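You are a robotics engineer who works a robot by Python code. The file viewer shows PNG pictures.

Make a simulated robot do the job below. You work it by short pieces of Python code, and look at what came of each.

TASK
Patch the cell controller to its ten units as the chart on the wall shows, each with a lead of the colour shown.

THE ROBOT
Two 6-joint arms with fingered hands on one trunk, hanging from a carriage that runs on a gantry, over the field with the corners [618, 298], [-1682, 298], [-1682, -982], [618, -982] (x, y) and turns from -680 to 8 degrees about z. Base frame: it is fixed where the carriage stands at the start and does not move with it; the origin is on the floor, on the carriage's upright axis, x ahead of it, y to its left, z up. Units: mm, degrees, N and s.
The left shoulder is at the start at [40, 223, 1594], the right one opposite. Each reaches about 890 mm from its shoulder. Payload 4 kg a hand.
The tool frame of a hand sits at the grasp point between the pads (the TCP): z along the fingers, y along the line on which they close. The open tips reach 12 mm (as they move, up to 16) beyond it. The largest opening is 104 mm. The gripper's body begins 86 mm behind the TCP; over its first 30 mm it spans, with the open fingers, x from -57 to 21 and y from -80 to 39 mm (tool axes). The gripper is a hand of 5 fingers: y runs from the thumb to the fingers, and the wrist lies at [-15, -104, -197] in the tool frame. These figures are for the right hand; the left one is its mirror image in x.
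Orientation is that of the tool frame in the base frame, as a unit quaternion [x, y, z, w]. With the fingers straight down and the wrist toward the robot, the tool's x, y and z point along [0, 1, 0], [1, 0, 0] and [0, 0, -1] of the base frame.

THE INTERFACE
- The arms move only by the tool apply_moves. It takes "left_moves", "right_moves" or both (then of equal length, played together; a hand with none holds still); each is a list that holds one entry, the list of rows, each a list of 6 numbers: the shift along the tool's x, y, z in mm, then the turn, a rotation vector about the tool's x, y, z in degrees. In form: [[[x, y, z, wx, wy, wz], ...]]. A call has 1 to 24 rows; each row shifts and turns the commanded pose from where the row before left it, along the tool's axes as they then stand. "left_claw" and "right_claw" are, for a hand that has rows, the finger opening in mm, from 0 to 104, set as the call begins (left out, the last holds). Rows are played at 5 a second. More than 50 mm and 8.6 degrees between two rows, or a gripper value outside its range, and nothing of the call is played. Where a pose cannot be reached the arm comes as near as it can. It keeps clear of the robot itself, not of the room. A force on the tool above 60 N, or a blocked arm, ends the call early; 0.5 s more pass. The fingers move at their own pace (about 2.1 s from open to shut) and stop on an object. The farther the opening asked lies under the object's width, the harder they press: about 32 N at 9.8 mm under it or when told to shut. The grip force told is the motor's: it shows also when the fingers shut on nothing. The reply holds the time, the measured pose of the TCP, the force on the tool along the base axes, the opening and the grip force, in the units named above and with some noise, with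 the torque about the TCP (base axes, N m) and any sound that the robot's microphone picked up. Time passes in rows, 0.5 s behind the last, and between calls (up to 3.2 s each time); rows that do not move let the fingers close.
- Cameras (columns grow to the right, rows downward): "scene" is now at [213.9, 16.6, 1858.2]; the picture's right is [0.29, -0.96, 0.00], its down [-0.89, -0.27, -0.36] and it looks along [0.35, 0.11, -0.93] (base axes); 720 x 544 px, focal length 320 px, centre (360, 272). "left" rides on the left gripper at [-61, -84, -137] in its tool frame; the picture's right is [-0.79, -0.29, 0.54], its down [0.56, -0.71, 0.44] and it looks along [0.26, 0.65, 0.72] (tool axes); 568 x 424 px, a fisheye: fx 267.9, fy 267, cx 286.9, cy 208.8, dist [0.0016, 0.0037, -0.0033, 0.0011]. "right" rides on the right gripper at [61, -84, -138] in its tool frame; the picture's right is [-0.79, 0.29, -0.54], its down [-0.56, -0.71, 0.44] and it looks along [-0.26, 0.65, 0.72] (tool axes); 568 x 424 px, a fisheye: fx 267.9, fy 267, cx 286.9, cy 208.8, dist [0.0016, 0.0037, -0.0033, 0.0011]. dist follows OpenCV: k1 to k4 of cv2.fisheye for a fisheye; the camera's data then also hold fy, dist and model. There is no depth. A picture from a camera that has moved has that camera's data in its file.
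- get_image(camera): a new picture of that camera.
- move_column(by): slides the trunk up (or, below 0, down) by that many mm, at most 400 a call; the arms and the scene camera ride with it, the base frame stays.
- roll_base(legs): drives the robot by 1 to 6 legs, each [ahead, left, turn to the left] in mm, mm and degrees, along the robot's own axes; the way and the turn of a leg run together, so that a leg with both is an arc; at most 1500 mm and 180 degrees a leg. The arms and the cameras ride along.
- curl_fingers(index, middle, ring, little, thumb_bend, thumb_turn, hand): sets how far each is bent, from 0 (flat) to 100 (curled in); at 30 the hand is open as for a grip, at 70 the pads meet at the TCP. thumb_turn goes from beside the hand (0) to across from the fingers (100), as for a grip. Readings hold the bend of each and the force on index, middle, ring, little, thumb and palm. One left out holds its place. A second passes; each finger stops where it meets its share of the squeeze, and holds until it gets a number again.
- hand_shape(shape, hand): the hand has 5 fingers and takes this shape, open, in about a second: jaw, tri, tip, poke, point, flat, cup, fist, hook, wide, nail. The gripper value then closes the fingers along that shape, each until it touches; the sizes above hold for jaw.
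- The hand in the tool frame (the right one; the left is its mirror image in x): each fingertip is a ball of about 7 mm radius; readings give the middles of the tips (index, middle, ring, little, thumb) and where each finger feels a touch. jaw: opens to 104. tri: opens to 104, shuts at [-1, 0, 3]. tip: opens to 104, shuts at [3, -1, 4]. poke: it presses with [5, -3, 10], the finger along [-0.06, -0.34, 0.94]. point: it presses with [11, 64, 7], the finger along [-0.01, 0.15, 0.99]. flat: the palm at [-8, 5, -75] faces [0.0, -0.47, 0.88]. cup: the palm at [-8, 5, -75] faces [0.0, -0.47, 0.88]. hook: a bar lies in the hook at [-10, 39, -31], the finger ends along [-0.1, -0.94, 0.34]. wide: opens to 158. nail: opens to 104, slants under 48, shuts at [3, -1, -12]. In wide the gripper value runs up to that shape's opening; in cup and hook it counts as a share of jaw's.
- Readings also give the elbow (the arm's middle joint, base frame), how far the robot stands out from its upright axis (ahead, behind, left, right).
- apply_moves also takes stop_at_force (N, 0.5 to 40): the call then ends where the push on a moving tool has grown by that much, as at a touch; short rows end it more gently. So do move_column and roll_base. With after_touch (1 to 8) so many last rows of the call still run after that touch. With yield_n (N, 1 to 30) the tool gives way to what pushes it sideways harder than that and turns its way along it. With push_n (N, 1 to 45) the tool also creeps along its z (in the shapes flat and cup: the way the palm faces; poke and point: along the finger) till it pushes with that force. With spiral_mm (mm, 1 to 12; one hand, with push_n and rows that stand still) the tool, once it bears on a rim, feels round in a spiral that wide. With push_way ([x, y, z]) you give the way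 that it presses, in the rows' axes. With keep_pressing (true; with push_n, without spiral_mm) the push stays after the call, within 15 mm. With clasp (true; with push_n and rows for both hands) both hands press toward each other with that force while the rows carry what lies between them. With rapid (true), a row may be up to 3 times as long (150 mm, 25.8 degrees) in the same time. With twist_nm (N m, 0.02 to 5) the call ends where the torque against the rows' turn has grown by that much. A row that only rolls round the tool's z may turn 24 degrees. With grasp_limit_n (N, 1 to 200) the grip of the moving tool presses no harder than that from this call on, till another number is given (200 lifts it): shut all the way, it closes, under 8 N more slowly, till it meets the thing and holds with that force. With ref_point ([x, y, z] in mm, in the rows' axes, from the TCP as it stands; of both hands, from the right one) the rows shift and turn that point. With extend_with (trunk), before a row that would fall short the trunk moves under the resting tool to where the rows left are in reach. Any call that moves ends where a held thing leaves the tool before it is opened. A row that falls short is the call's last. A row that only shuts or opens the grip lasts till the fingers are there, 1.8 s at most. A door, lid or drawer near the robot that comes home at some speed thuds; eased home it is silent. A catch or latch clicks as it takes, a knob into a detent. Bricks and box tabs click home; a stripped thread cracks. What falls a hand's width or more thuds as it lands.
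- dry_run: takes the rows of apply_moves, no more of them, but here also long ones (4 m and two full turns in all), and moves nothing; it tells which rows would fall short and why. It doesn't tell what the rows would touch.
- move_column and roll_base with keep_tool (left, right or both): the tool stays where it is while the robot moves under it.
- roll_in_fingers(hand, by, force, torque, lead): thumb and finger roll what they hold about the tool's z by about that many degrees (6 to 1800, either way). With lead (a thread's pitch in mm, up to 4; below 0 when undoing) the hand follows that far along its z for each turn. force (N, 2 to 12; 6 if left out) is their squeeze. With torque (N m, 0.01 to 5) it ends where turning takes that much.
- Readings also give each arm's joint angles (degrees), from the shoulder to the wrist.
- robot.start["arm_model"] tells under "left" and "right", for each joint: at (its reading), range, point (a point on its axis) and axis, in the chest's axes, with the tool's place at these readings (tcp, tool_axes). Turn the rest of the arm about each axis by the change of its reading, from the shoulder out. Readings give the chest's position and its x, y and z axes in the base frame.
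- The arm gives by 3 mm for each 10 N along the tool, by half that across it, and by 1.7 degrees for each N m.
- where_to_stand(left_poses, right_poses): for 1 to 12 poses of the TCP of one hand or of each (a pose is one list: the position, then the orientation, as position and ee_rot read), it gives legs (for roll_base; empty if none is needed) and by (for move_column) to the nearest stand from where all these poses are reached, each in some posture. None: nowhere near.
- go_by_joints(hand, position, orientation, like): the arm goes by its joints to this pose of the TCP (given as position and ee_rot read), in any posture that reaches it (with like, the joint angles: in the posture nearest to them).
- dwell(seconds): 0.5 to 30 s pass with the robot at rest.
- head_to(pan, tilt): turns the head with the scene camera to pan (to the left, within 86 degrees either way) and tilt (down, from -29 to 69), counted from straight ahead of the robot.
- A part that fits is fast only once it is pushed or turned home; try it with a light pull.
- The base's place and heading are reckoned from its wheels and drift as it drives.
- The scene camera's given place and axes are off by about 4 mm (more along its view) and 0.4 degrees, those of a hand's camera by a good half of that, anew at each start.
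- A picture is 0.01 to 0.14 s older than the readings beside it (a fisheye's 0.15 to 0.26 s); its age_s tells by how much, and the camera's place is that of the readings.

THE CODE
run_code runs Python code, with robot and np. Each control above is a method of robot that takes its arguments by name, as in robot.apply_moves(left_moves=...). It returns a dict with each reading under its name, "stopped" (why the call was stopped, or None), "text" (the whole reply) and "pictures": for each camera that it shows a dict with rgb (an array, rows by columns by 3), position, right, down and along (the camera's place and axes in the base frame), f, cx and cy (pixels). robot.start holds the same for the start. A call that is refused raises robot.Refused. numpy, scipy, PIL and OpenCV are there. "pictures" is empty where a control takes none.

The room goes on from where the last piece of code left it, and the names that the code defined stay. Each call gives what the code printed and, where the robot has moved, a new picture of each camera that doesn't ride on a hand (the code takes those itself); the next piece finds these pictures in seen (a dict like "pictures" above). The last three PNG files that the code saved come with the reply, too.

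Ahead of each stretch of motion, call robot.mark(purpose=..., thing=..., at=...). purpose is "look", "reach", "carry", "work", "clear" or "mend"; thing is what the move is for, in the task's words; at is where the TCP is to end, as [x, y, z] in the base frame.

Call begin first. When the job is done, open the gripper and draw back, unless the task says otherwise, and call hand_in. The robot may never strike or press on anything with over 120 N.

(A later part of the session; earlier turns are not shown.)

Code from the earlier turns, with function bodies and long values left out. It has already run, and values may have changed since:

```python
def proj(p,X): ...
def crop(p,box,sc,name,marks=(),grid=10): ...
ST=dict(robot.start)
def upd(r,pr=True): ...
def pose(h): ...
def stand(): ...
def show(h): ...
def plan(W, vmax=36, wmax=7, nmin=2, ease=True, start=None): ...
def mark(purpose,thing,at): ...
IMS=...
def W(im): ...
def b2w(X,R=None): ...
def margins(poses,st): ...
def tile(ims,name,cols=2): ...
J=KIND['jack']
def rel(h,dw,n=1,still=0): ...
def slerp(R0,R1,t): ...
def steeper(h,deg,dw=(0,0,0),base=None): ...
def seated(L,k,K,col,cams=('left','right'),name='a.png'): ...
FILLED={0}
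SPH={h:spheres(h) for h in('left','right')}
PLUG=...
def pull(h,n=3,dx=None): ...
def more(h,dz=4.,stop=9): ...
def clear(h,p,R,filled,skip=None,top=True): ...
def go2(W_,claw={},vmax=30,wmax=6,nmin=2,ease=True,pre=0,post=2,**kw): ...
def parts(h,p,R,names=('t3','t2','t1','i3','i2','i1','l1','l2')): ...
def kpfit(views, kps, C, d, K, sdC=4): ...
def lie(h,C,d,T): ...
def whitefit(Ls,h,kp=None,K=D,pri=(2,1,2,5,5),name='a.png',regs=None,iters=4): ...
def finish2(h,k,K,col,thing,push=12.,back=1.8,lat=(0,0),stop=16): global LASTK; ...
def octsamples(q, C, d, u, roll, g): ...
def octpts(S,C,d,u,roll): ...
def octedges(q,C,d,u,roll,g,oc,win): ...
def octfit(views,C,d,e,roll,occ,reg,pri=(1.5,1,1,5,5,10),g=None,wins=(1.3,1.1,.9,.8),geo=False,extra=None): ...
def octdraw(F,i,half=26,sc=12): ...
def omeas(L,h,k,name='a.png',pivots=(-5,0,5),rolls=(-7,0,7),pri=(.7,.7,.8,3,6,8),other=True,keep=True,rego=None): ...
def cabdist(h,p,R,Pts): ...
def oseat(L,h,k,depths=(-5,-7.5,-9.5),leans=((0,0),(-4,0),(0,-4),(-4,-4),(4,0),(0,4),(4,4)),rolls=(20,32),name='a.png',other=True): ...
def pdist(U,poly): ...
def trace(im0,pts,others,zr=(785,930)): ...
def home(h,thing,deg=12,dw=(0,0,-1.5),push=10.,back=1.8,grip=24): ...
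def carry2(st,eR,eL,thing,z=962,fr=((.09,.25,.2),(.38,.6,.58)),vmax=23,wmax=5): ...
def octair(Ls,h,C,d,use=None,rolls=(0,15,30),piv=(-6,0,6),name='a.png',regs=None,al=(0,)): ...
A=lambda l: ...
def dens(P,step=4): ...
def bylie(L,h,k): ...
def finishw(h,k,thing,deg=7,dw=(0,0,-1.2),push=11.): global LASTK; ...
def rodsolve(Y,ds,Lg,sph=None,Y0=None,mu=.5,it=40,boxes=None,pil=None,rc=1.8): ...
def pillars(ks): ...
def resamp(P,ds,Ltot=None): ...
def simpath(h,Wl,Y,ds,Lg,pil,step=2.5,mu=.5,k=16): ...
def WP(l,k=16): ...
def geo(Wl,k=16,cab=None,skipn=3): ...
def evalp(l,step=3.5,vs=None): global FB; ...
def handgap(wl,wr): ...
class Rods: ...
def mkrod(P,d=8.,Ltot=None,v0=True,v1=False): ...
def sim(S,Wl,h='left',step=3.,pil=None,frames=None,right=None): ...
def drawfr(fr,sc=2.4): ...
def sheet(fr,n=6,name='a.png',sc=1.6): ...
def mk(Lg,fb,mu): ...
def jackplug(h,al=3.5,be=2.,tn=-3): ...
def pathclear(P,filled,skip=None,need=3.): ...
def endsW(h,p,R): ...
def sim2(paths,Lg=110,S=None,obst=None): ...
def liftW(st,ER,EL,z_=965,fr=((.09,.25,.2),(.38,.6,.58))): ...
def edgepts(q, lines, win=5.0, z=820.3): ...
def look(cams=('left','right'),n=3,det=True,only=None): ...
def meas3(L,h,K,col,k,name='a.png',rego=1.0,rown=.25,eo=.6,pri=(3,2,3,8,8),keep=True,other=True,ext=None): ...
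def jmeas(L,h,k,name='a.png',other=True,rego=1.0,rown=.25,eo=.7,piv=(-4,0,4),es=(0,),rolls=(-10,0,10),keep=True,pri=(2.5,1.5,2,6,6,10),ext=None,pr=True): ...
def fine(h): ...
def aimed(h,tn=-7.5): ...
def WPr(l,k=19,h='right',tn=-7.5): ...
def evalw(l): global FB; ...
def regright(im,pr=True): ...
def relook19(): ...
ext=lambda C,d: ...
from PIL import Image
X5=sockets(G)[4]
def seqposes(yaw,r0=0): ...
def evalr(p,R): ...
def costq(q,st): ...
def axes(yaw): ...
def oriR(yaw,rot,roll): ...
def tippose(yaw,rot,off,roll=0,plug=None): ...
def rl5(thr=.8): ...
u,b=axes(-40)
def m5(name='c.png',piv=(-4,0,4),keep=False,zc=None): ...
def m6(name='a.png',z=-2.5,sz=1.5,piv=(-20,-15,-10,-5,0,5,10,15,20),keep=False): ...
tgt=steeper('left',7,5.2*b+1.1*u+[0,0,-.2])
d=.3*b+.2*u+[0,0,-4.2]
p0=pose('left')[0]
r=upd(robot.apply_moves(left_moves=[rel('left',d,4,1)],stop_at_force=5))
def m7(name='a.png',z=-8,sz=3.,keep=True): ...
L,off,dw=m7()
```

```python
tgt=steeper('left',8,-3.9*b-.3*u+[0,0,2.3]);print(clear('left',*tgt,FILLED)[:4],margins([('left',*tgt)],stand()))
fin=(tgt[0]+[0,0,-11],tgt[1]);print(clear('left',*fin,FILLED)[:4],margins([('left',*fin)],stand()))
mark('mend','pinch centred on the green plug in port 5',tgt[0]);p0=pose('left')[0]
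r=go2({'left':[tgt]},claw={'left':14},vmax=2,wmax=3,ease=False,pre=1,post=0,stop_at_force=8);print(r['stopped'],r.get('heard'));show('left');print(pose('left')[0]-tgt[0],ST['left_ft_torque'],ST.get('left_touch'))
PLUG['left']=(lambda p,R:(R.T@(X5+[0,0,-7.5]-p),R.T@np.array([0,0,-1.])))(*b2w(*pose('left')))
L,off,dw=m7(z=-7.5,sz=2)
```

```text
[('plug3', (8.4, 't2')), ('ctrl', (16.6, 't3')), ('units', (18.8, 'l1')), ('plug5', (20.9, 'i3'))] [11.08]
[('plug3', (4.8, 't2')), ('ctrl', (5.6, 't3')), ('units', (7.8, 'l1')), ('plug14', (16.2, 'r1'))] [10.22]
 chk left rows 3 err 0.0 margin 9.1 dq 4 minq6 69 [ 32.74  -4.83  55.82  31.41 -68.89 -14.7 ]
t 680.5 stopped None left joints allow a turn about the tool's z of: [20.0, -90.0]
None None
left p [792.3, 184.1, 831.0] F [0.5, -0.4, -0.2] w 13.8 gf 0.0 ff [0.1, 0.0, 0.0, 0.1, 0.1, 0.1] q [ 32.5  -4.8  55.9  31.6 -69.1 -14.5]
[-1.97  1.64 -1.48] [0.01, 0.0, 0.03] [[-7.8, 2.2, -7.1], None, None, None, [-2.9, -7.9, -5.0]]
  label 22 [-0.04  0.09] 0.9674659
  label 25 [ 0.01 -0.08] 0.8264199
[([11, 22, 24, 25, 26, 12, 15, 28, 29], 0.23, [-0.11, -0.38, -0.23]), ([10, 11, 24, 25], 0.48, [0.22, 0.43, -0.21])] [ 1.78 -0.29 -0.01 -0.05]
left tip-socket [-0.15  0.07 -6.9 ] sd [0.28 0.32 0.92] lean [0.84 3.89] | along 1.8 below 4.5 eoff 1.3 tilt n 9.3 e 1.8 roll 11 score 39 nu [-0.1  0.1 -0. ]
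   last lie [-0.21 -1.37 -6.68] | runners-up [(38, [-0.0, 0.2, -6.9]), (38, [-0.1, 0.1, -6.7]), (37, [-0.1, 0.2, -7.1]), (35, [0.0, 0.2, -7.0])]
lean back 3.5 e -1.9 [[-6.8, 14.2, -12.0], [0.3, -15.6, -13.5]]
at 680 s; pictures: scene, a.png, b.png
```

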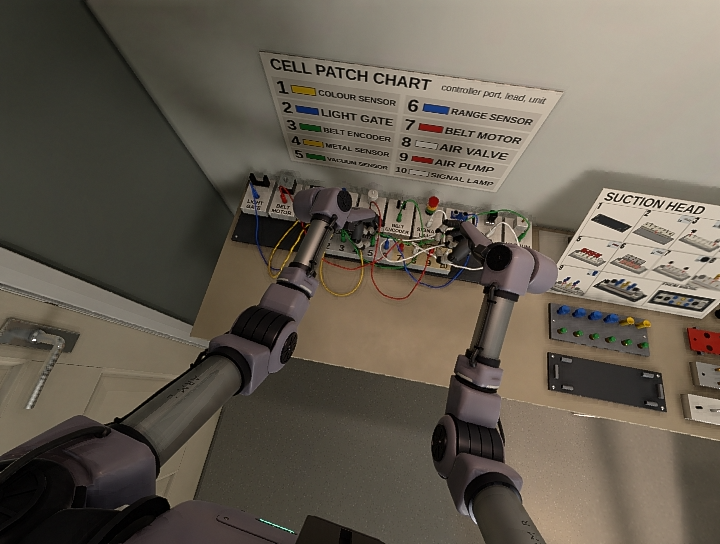

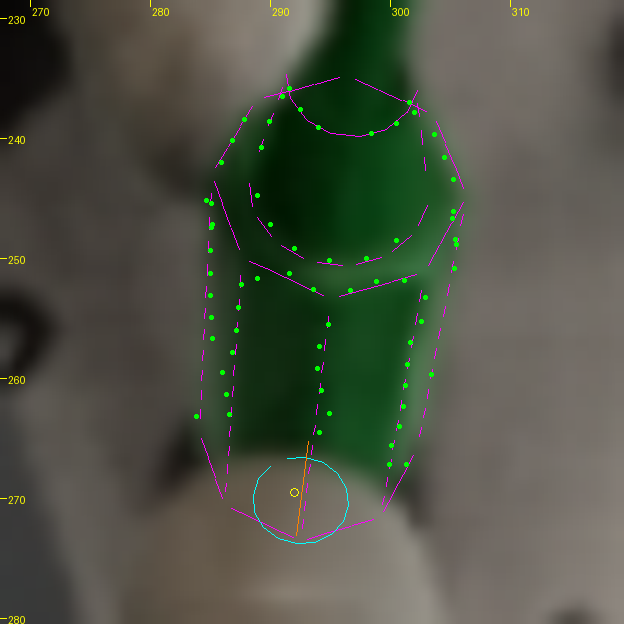

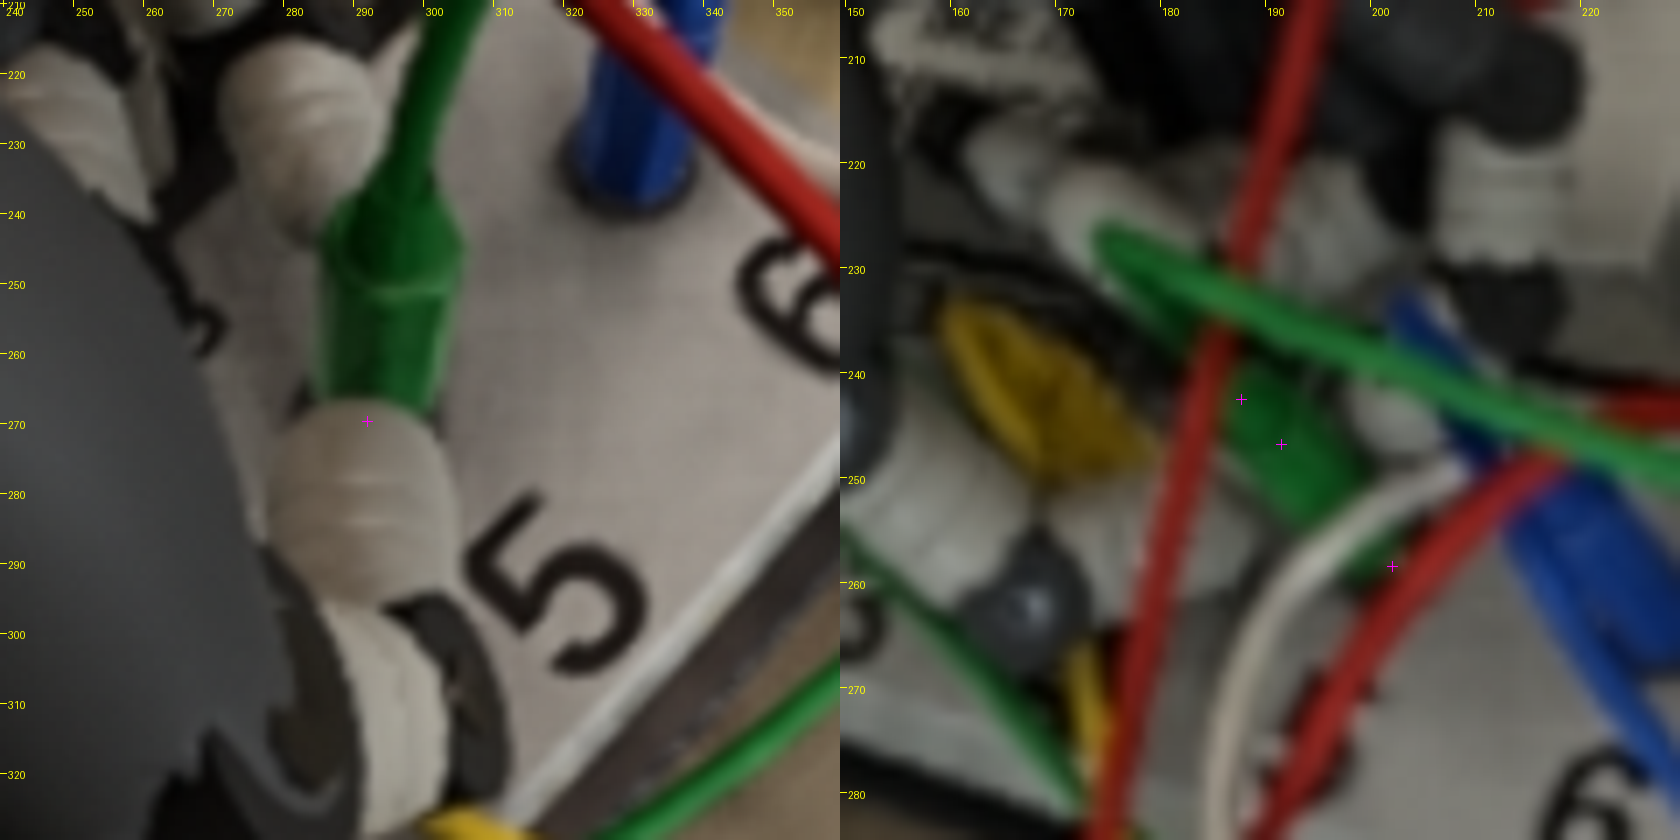

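```python
d=-1.7*b+.8*u+[0,0,2.0];p0=pose('left')[0]
mark('mend','pinch centred on the green plug in port 5',p0+d)
r=upd(robot.apply_moves(left_moves=[rel('left',d,2,0)]));print(pose('left')[0]-p0)
mark('work','green plug into port 5',pose('left')[0]+[0,0,-10])
r=upd(robot.apply_moves(left_moves=[rel('left',(0,0,0),1,2)],left_claw=0.,grasp_limit_n=24));show('left');print(ST['left_ft_torque'],ST.get('left_touch'))
PLUG['left']=(lambda p,R:(R.T@(X5+[0,0,-7.]-p),R.T@np.array([0,0,-1.])))(*b2w(*pose('left')))
L,off,dw=m7(z=-7.,sz=1.2);print(clear('left',*pose('left'),FILLED)[:4])
```

```text
t 681.2 stopped None left joints allow a turn about the tool's z of: [20.0, -90.0]
[-1.6 -2.9  1.9]
t 682.9 stopped None left joints allow a turn about the tool's z of: [20.0, -90.0]
left p [791.2, 181.1, 832.9] F [-0.4, -1.2, 1.5] w 5.8 gf 11.2 ff [10.0, 0.1, 0.0, 0.0, 9.2, 0.1] q [ 32.3  -4.9  56.7  31.4 -69.5 -14.2]
[-0.04, 0.03, -0.01] [[-4.1, 4.9, -7.0], None, None, None, [-1.0, -6.7, -9.6]]
  label 22 [-0.1   0.17] 0.9629178
  label 25 [ 0.01 -0.08] 0.81363624
[([11, 22, 24, 25, 26, 12, 15, 28, 29], 0.28, [-0.35, 0.53, 0.08]), ([10, 11, 22, 25], 0.53, [0.33, 0.27, -0.22])] [ 1.77 -0.32 -0.01 -0.05]
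left tip-socket [ 0.18  0.35 -5.64] sd [0.3  0.32 0.91] lean [-0.9   2.63] | along 3.5 below 1.2 eoff 1.5 tilt n 11.5 e 1.4 roll 35 score 18 nu [-0.2 -0.  -0.1]
   last lie [ 0.6  -0.2  -5.17] | runners-up [(18, [0.1, 0.3, -5.5]), (18, [0.1, 0.3, -5.6]), (17, [0.2, 0.3, -5.4]), (16, [0.3, 0.3, -6.0])]
lean back 1.4 e -2.4 [[-6.7, 8.6, -11.5], [0.8, -11.2, -14.0]]
[('plug3', (8.1, 'r2')), ('ctrl', (17.0, 't3')), ('plug5', (18.1, 'i2')), ('units', (18.7, 'l1'))]
at 683 s; pictures: scene, a.png, b.png
```

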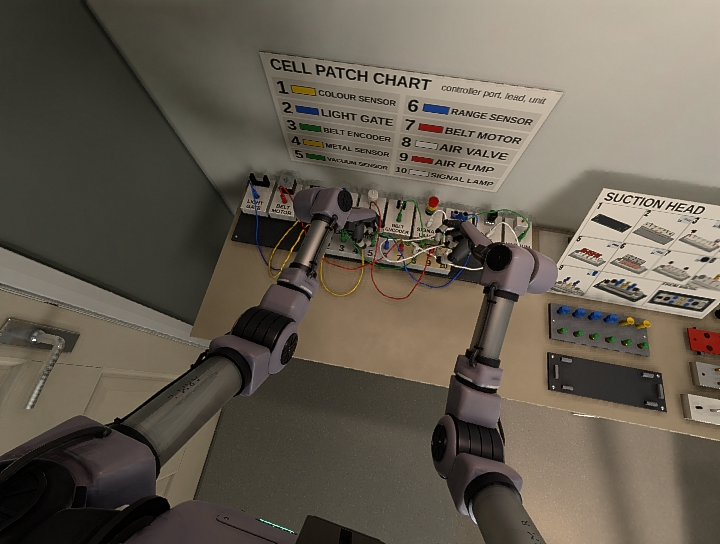

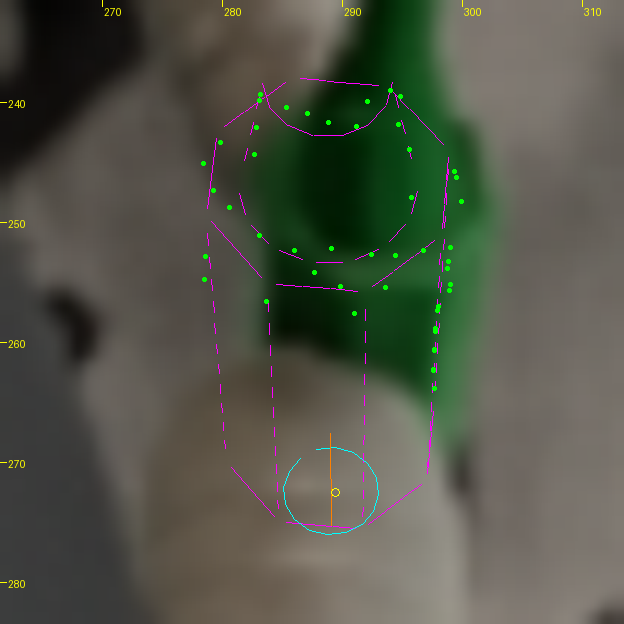

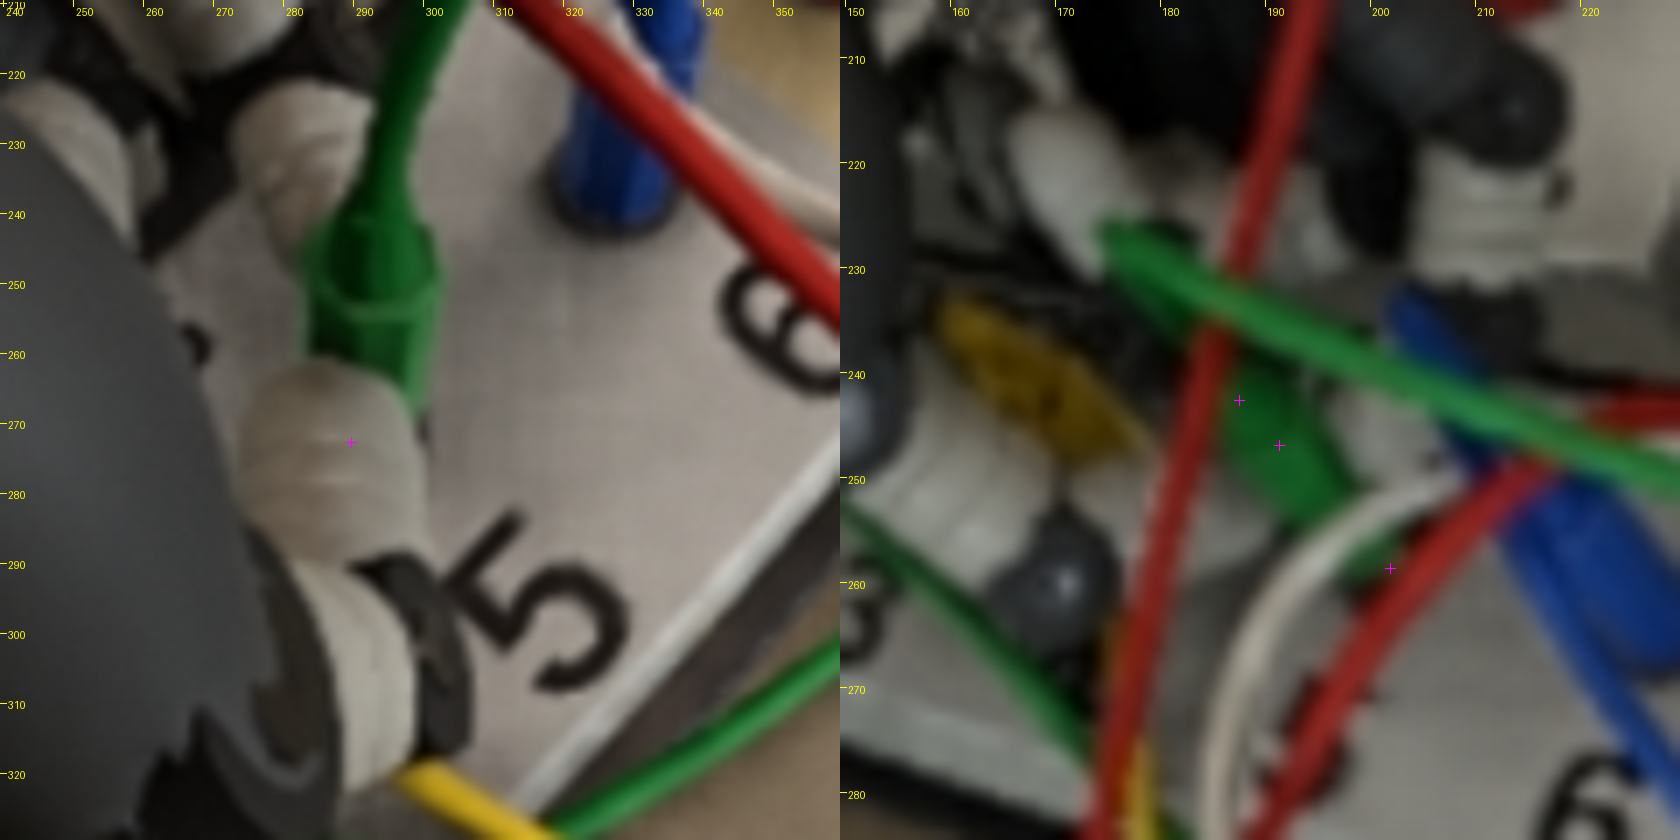

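```python
mark('work','green plug into port 5',pose('left')[0]+[0,0,-10]);p0=pose('left')[0]
rows=rel('left',.5*b-.4*u+[0,0,-4.4],3)+rel('left',-1.8*u+.2*b+[0,0,-6.8],4)
r=upd(robot.apply_moves(left_moves=[rows],stop_at_force=16));sn='snap' in r['text'];show('left');print(pose('left')[0]-p0,ST['left_ft_torque'],ST.get('left_touch'),'SNAP' if sn else 'no snap',r.get('heard'))
print(clear('left',*pose('left'),FILLED)[:4])
L,s=rl5()
a=crop(L['left']['p'],(240,210,360,330),7,None,marks=[proj(W(L['left']),X5)]);b_=crop(L['right']['p'],(150,205,230,285),10.5,None,marks=[proj(W(L['right']),X5+[0,0,z_]) for z_ in (0,30,40)]);tile([a,b_],'b.png')
```

```text
t 684.7 stopped None left joints allow a turn about the tool's z of: [20.0, -90.0]
left p [794.5, 182.0, 827.2] F [-2.7, -1.4, 12.8] w 5.3 gf 24.0 ff [22.1, 0.0, 0.0, 0.0, 23.9, 0.0] q [ 32.8  -4.7  54.7  32.1 -68.1 -15.3]
[ 3.3  0.9 -5.7] [0.03, -0.01, 0.01] [[-4.0, 4.4, -5.5], None, None, None, [0.0, -6.6, -8.4]] no snap None
[('plug3', (6.6, 't2')), ('ctrl', (11.3, 't3')), ('units', (13.2, 'l1')), ('plug14', (19.0, 'r1'))]
  label 22 [ 0.01 -0.24] 0.96729827
  label 25 [ 0.04 -0.06] 0.8335932
[([11, 22, 24, 25, 26, 12, 15, 28, 29], 0.36, [-0.49, -0.32, -0.76]), ([10, 11, 24, 25], 0.47, [0.4, 0.36, -0.16])] [ 1.75 -0.28 -0.01 -0.04]
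at 685 s; pictures: scene, b.png
```

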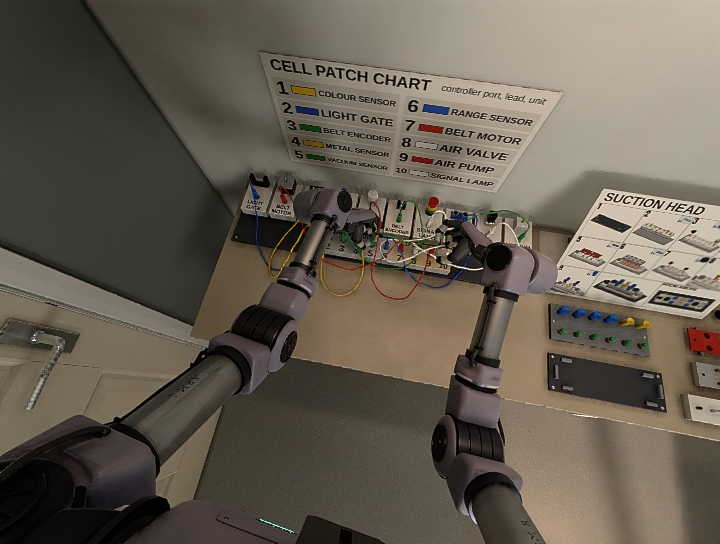

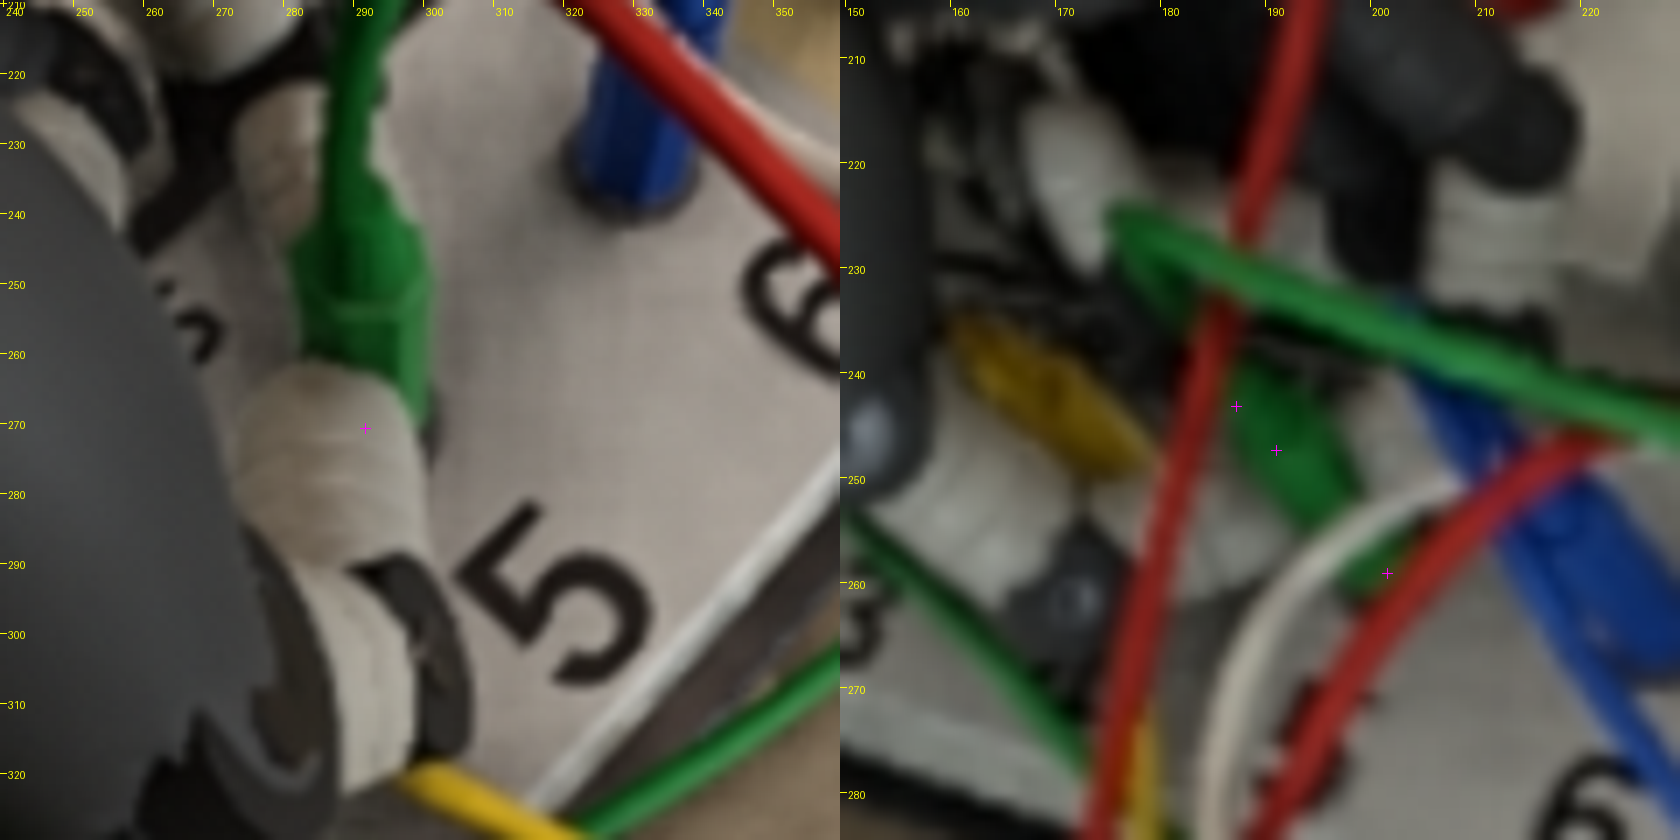

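```python
mark('work','green plug into port 5',pose('left')[0]+[0,0,-2.5]);p0=pose('left')[0]
sn=more('left',4.,9);print(sn,pose('left')[0]-p0,ST['left_ft_torque'])
L,s=rl5()
a=crop(L['left']['p'],(240,210,360,330),7,None,marks=[proj(W(L['left']),X5)]);b_=crop(L['right']['p'],(150,205,230,285),10.5,None,marks=[proj(W(L['right']),X5+[0,0,z_]) for z_ in (0,30,40)]);tile([a,b_],'b.png')
```

```text
t 685.8 stopped None left joints allow a turn about the tool's z of: [20.0, -80.0] | heard: snap
left p [794.4, 182.5, 824.1] F [-0.3, -1.7, 10.5] w 5.3 gf 23.8 ff [22.5, 0.0, 0.0, 0.0, 22.4, 0.0] q [ 32.8  -4.7  54.   32.2 -67.4 -15.7]
True [-0.1  0.5 -3.1] [0.05, -0.02, 0.0]
  label 22 [-0.19 -0.05] 0.9584895
  label 25 [-0.08 -0.09] 0.8156122
[([11, 22, 24, 25, 26, 12, 15, 28, 29], 0.3, [-0.81, -0.52, -0.16]), ([10, 11, 25], 0.23, [-0.13, 0.02, -0.04])] [ 1.81 -0.18 -0.01 -0.05]
at 686 s; pictures: scene, b.png
```

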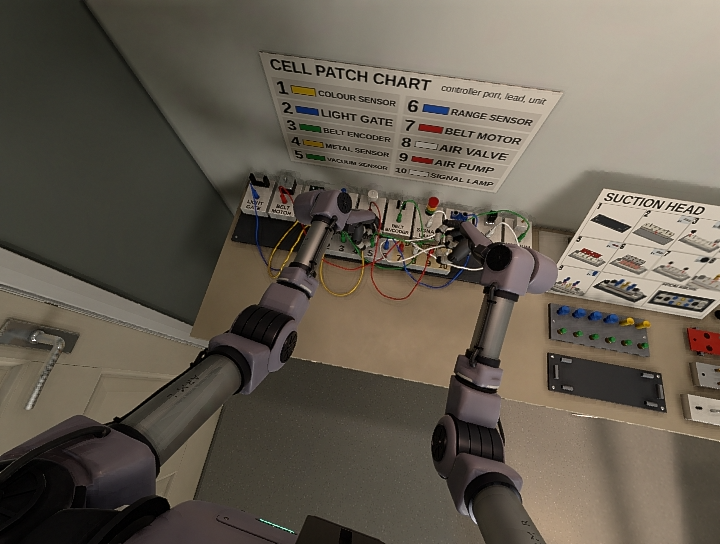

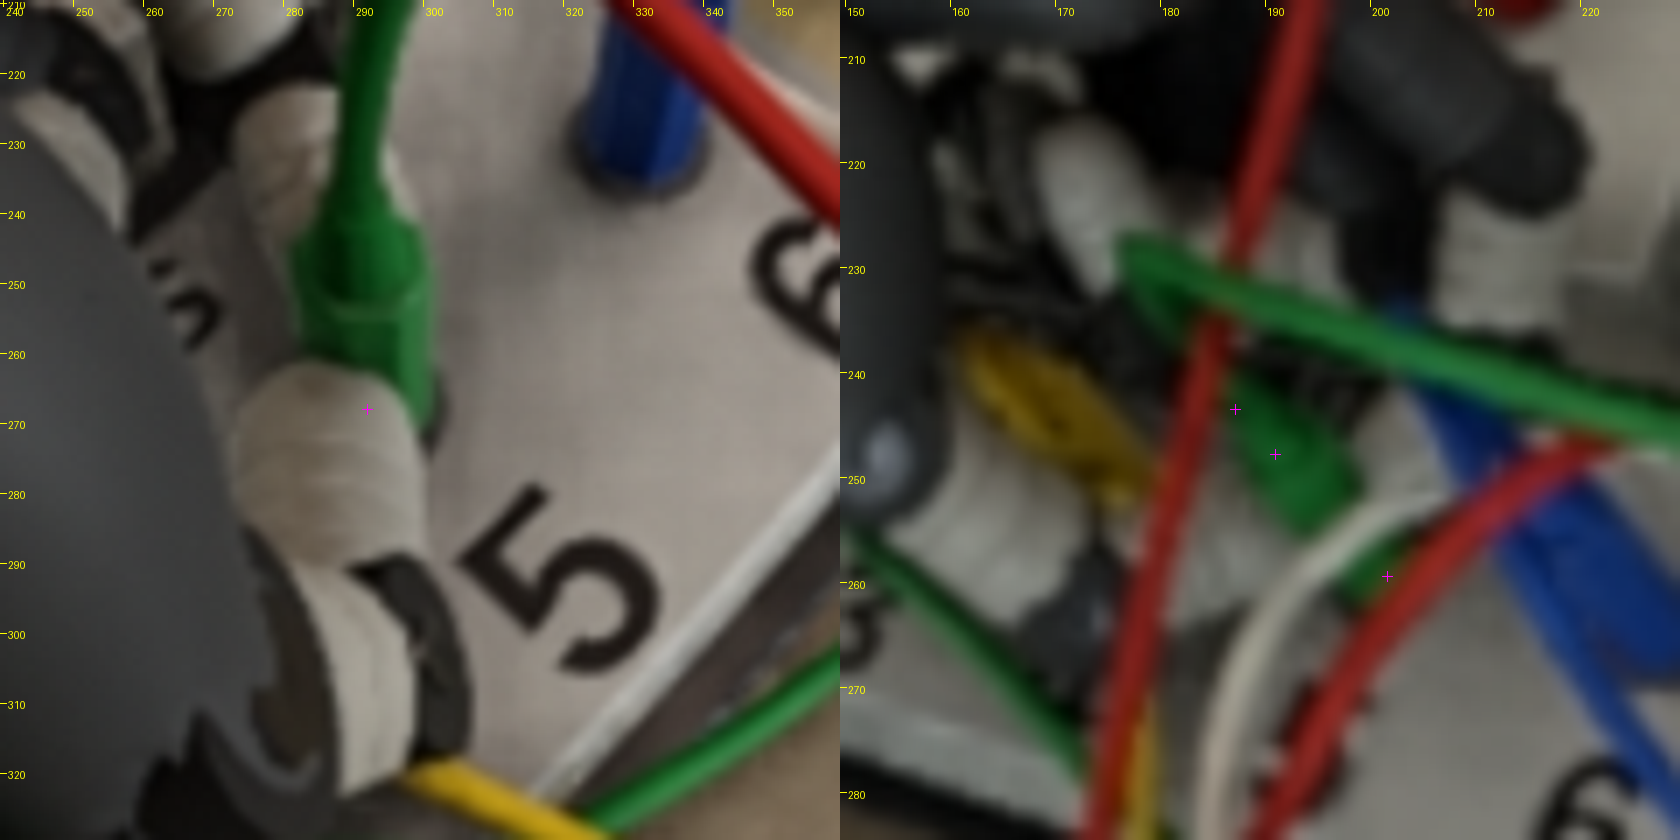

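```python
mark('work','light pull on the green plug in port 5',pose('left')[0]+[0,0,2]);r=pull('left');print(r.get('heard'));FILLED.add(4);LASTK=4
L,s=rl5()
seated(L,4,J,'g',name='a.png')
Image.fromarray(np.hstack([L['left']['p']['rgb'],L['right']['p']['rgb']])).resize((1704,636),Image.LANCZOS).save('b.png')
```

```text
t 687.1 stopped None left joints allow a turn about the tool's z of: [20.0, -90.0]
left p [791.2, 182.8, 827.6] F [5.1, 1.0, -2.1] w 1.1 gf 13.9 ff [14.2, 0.0, 0.0, 0.1, 11.5, 0.1] q [ 32.4  -4.8  55.5  31.6 -68.7 -14.8]
pull: rose 3.5 mean [4.67, 0.45, -3.08]
None
  label 22 [0.04 0.01] 0.9690153
  label 25 [ 0.04 -0.1 ] 0.8327961
[([11, 22, 24, 25, 26, 12, 15, 28, 29], 0.19, [0.08, 0.29, -0.22]), ([10, 11, 24, 25], 0.2, [-0.11, 0.06, -0.08])] [ 1.73 -0.13  0.   -0.05]
front face - socket [-0.82 -0.35  3.21] lean [2.97 0.02] rms 1.14 [26, 36]
at 687 s; pictures: scene, a.png, b.png
```

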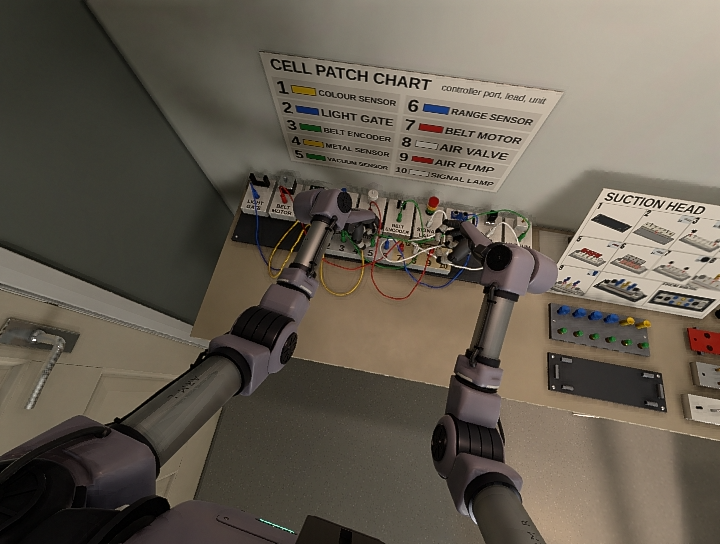

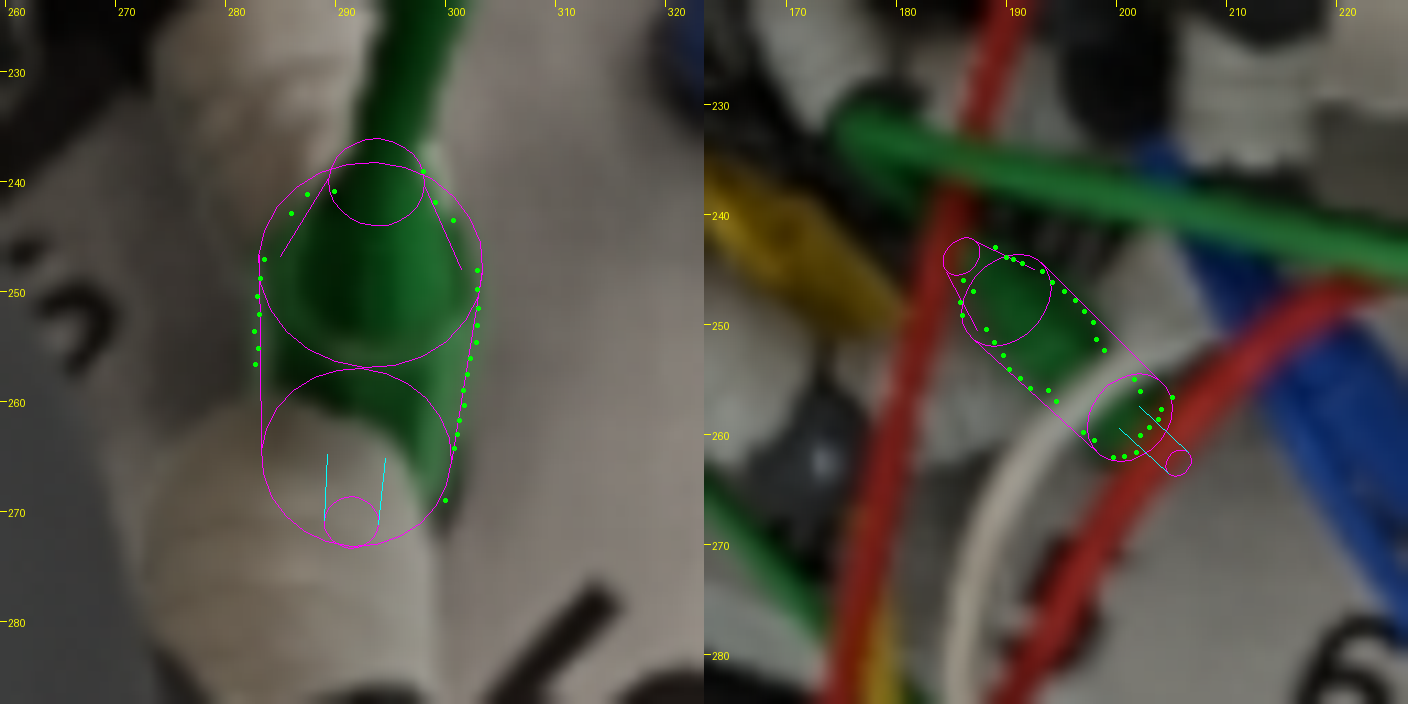

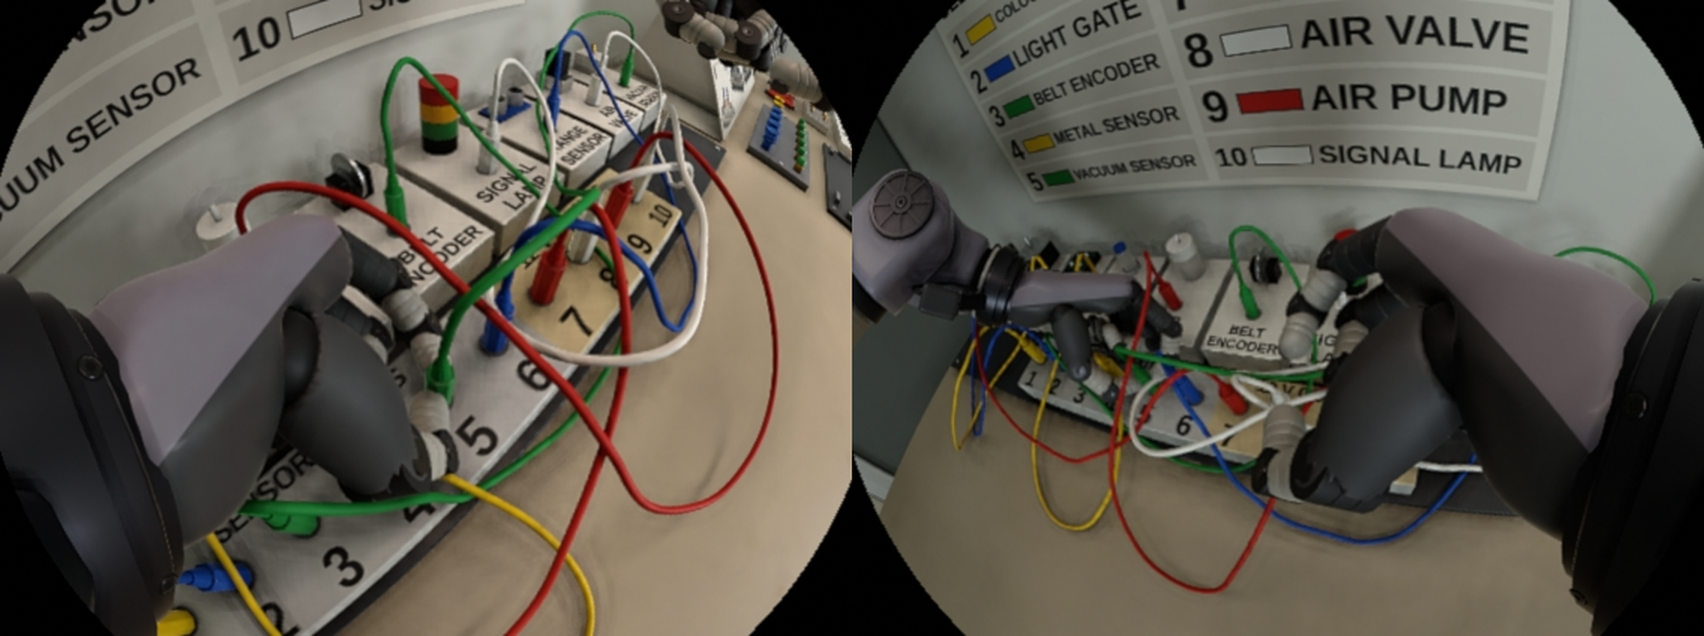

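```python
Rs_=[im for im in IMS if im['cam']=='right'][-4:]
T=[]
for im in Rs_:
    q=dict(im['p']);q['rgb']=np.clip(255*(im['p']['rgb']/255.)**.7,0,255).astype(np.uint8)
    T.append(crop(q,(178,234,212,268),12,None,marks=[(190,250),(200,260)]))
tile(T,'a.png',4)
```

```text
at 687 s; pictures: a.png
```

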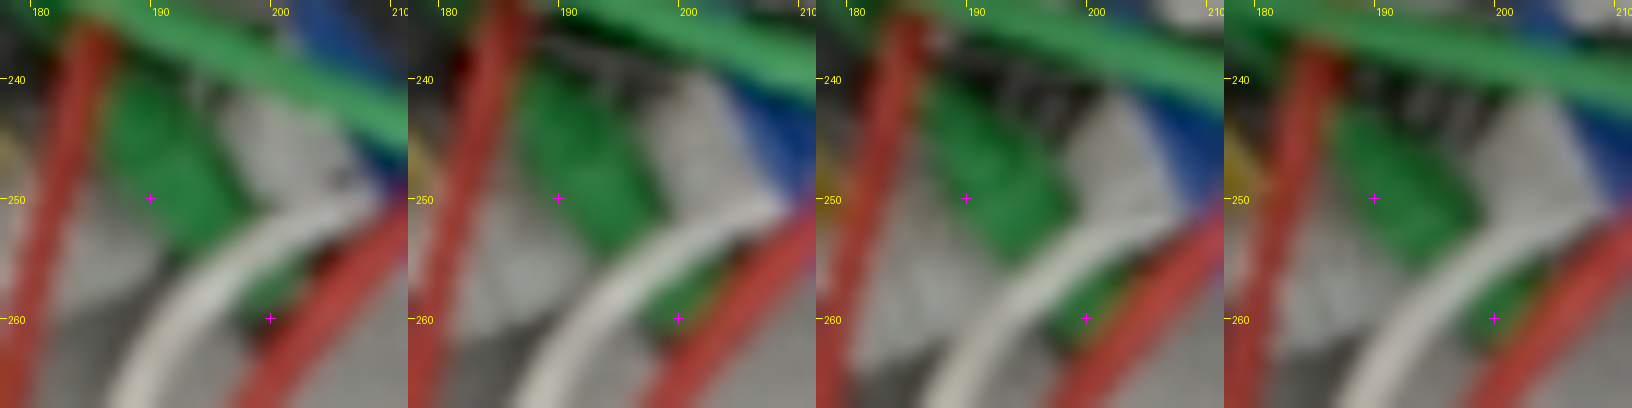

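```python
L,s=rl5()
a=crop(L['left']['p'],(140,100,440,350),3.3,None,grid=20);b_=crop(L['right']['p'],(150,150,260,330),4.6,None);tile([a,b_],'b.png')
parts('left',*pose('left'),names=('t3','t2','t1','i3','i2','i1','m1','m2','m3','r1','r2','l1','l2'))
```

```text
label 22 [0.03 0.02] 0.96936375
  label 25 [ 0.04 -0.09] 0.83307284
[([11, 22, 24, 25, 26, 12, 15, 28, 29], 0.18, [0.07, 0.24, -0.17]), ([10, 11, 24, 25], 0.2, [-0.08, 0.04, -0.07])] [ 1.66 -0.07  0.01 -0.04]
t3 [787. 192. 841.] [770. 204. 844.] r 9.0
t2 [770. 204. 844.] [774. 224. 880.] r 11.0
t1 [774. 224. 880.] [799. 226. 917.] r 15.0
i3 [803. 178. 840.] [818. 169. 841.] r 7.5
i2 [818. 169. 841.] [839. 166. 856.] r 8.5
i1 [839. 166. 856.] [846. 185. 892.] r 10.0
m1 [826. 193. 849.] [851. 202. 880.] r 9.5
m2 [809. 203. 853.] [826. 193. 849.] r 8.5
m3 [811. 212. 868.] [809. 203. 853.] r 7.5
r1 [834. 210. 845.] [859. 219. 873.] r 9.5
r2 [817. 219. 849.] [834. 210. 845.] r 8.5
l1 [843. 226. 843.] [867. 236. 869.] r 9.5
l2 [826. 236. 847.] [843. 226. 843.] r 8.5
at 687 s; pictures: b.png
```

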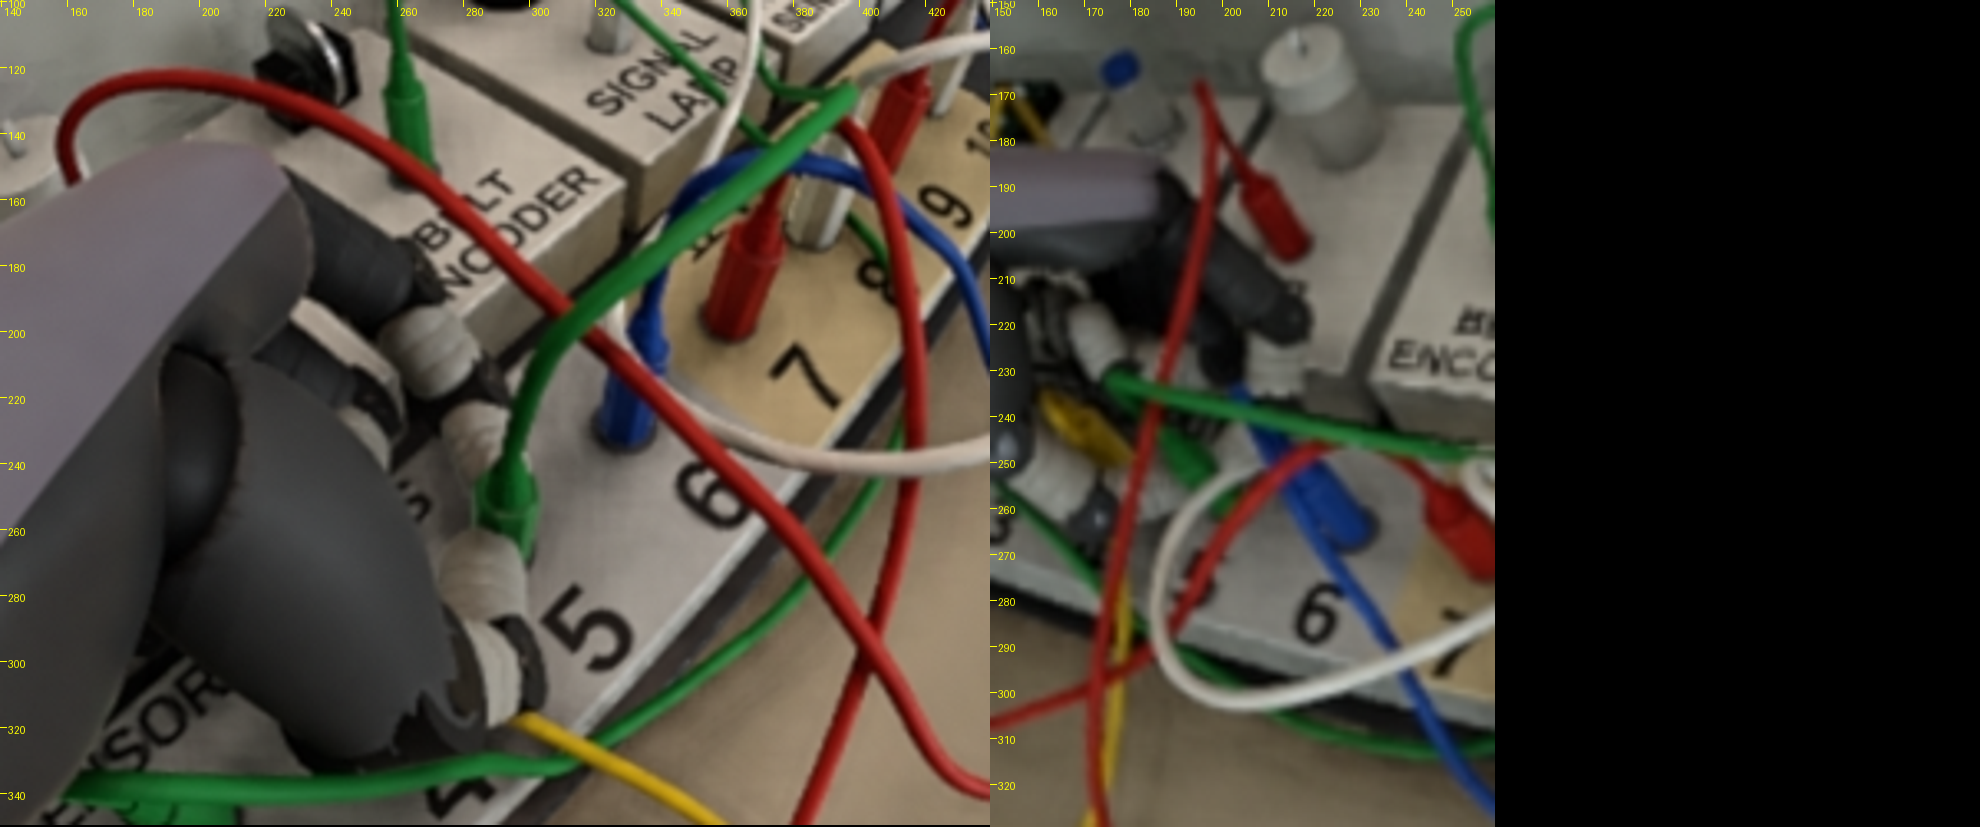

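```python
redR=[(195,167),(198,178),(197,192),(193,210),(188,228),(183,246),(178,264),(175,282),(173,298),(173,315)]
RD=trace(L['left'],[(172,127),(190,123),(215,127),(240,137),(265,153),(290,175),(315,199),(340,222),(365,245),(385,270)],[(L['right'],redR)],zr=(840,935))
grR=[(150,255),(157,266),(166,276),(175,284),(190,293),(205,302),(220,309),(240,313)]
GD=trace(L['left'],[(165,338),(200,339),(240,337),(280,332),(312,330),(340,312),(370,288)],[(L['right'],grR)],zr=(830,935))
```

```text
[875. 193. 903.] [0.6] z range 902.0 903.0
[868. 185. 904.] [0.3] z range 904.0 905.0
[854. 178. 903.] [0.6] z range 902.0 903.0
[840. 172. 900.] [0.3] z range 899.0 900.0
[824. 169. 896.] [0.2] z range 896.0 897.0
[808. 168. 891.] [0.3] z range 891.0 892.0
[792. 168. 886.] [0.4] z range 886.0 887.0
[776. 168. 882.] [0.2] z range 881.0 883.0
[761. 167. 878.] [0.3] z range 877.0 879.0
[746. 167. 871.] [0.2] z range 870.0 872.0
[813. 276. 830.] [22.3] z range 830.0 934.0
[798. 258. 830.] [13.9] z range 830.0 934.0
[777. 237. 855.] [5.4] z range 830.0 934.0
[764. 222. 865.] [0.] z range 862.0 868.0
[754. 209. 849.] [0.] z range 843.0 855.0
[750. 195. 860.] [0.] z range 853.0 865.0
[746. 182. 877.] [0.1] z range 872.0 881.0
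at 687 s; pictures: none, as the robot has not moved
```

```python
p,R=pose('left');RDd=dens(np.r_[[[887,205,870],[884,201,892]],RD],3)
P_,Rr,N=SPH['left']
def sc_(p,R):
    c=clear('left',p,R,FILLED,4)[0];return c,cabdist('left',p,R,RDd)
for dz in (0,10,20,30,40,50,60,75,90):
    best=[]
    for dx in range(-4,22,3):
        for dy in range(-2,36,3):
            if np.hypot(dx,dy)>3+dz*.8: continue
            c,cd=sc_(p+[dx,dy,dz],R);best.append((min(c[1][0]-3,cd[0],8)-.05*np.hypot(dx,dy),dx,dy,c,cd[:2],cd[3]))
    best.sort(key=lambda t:-t[0]);print(dz,best[0][1:])
```

```text
0 (2, 1, ('plug3', (7.0, 't2')), (4.0, 'i1'), [0.2, -0.6, 0.7])
10 (2, 7, ('plug3', (7.5, 't3')), (4.0, 'i1'), [0.3, -0.9, 0.4])
20 (-4, 13, ('plug3', (7.7, 't3')), (7.0, 'i1'), [-0.1, -0.9, 0.5])
30 (-4, 19, ('plug3', (9.7, 't3')), (7.0, 'i1'), [0.0, -0.9, 0.4])
40 (-1, 25, ('plug3', (15.2, 't3')), (9.0, 'i1'), [0.5, -0.8, 0.3])
50 (-1, 25, ('plug3', (24.7, 't3')), (8.0, 'i1'), [0.6, -0.8, -0.2])
60 (-1, 16, ('plug3', (36.3, 't3')), (8.0, 'i2'), [0.3, -0.8, -0.5])
75 (-1, 1, ('plug3', (55.5, 't3')), (13.0, 'i2'), [0.3, -0.0, -1.0])
90 (-1, 1, ('plug3', (69.3, 't3')), (27.0, 'i2'), [0.4, 0.0, -0.9])
at 687 s; pictures: none, as the robot has not moved
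```

```python
p,R=pose('left');Rend=oriR(-36,8,2)
V=[((3,2.5,4),0),((3,8,13),0),((2,17,27),.05),((2,25,44),.2),((0,28,70),.5),((-8,32,105),1)]
Wp={'left':[(p+np.array(d,float),slerp(R,Rend,f)) for d,f in V]}
P=plan(Wp,9,3);pathclear(P,FILLED,4)
print([cabdist('left',a,B,RDd)[0] for a,B in zip(*P['left'])])
mark('clear','green lead in port 5',Wp['left'][-1][0])
r=go2(Wp,claw={'left':17},vmax=9,wmax=3,pre=1,post=0,stop_at_force=9);print(r['stopped'],r.get('heard'));show('left');print(ST['left_ft_torque'])
L,s=rl5()
Image.fromarray(np.hstack([L['left']['p']['rgb'],L['right']['p']['rgb']])).resize((1988,742),Image.LANCZOS).save('b.png')
```

```text
clear left ('plug3', (5.4, 't3'), 3)
[4.0, 2.0, 3.0, 4.0, 5.0, 6.0, 7.0, 7.0, 11.0, 17.0, 24.0, 31.0, 38.0, 45.0, 51.0, 53.0]
 chk left rows 15 err 0.0 margin 11.0 dq 2 minq6 69 [ 27.87   0.09  80.49  37.8  -85.14  -1.01]
t 693.9 stopped None left joints allow a turn about the tool's z of: [60.0, -120.0]
None None
left p [784.4, 212.9, 934.8] F [0.6, 0.3, 0.1] w 17.2 gf 0.1 ff [0.0, 0.1, 0.1, 0.1, 0.0, 0.0] q [ 27.7  -0.2  81.   37.5 -85.2  -1.5]
[0.01, 0.01, 0.04]
  label 22 [-0.01 -0.01] 0.8882096
  label 25 [0.07 0.  ] 0.7772425
[([11, 20, 22, 26, 12, 28], 0.26, [-0.44, 0.72, 0.03]), ([9, 10, 11, 22, 23, 24, 25], 0.27, [-0.19, -0.2, 0.02])] [ 1.66  0.03 -0.01 -0.05]
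at 694 s; pictures: scene, b.png
```

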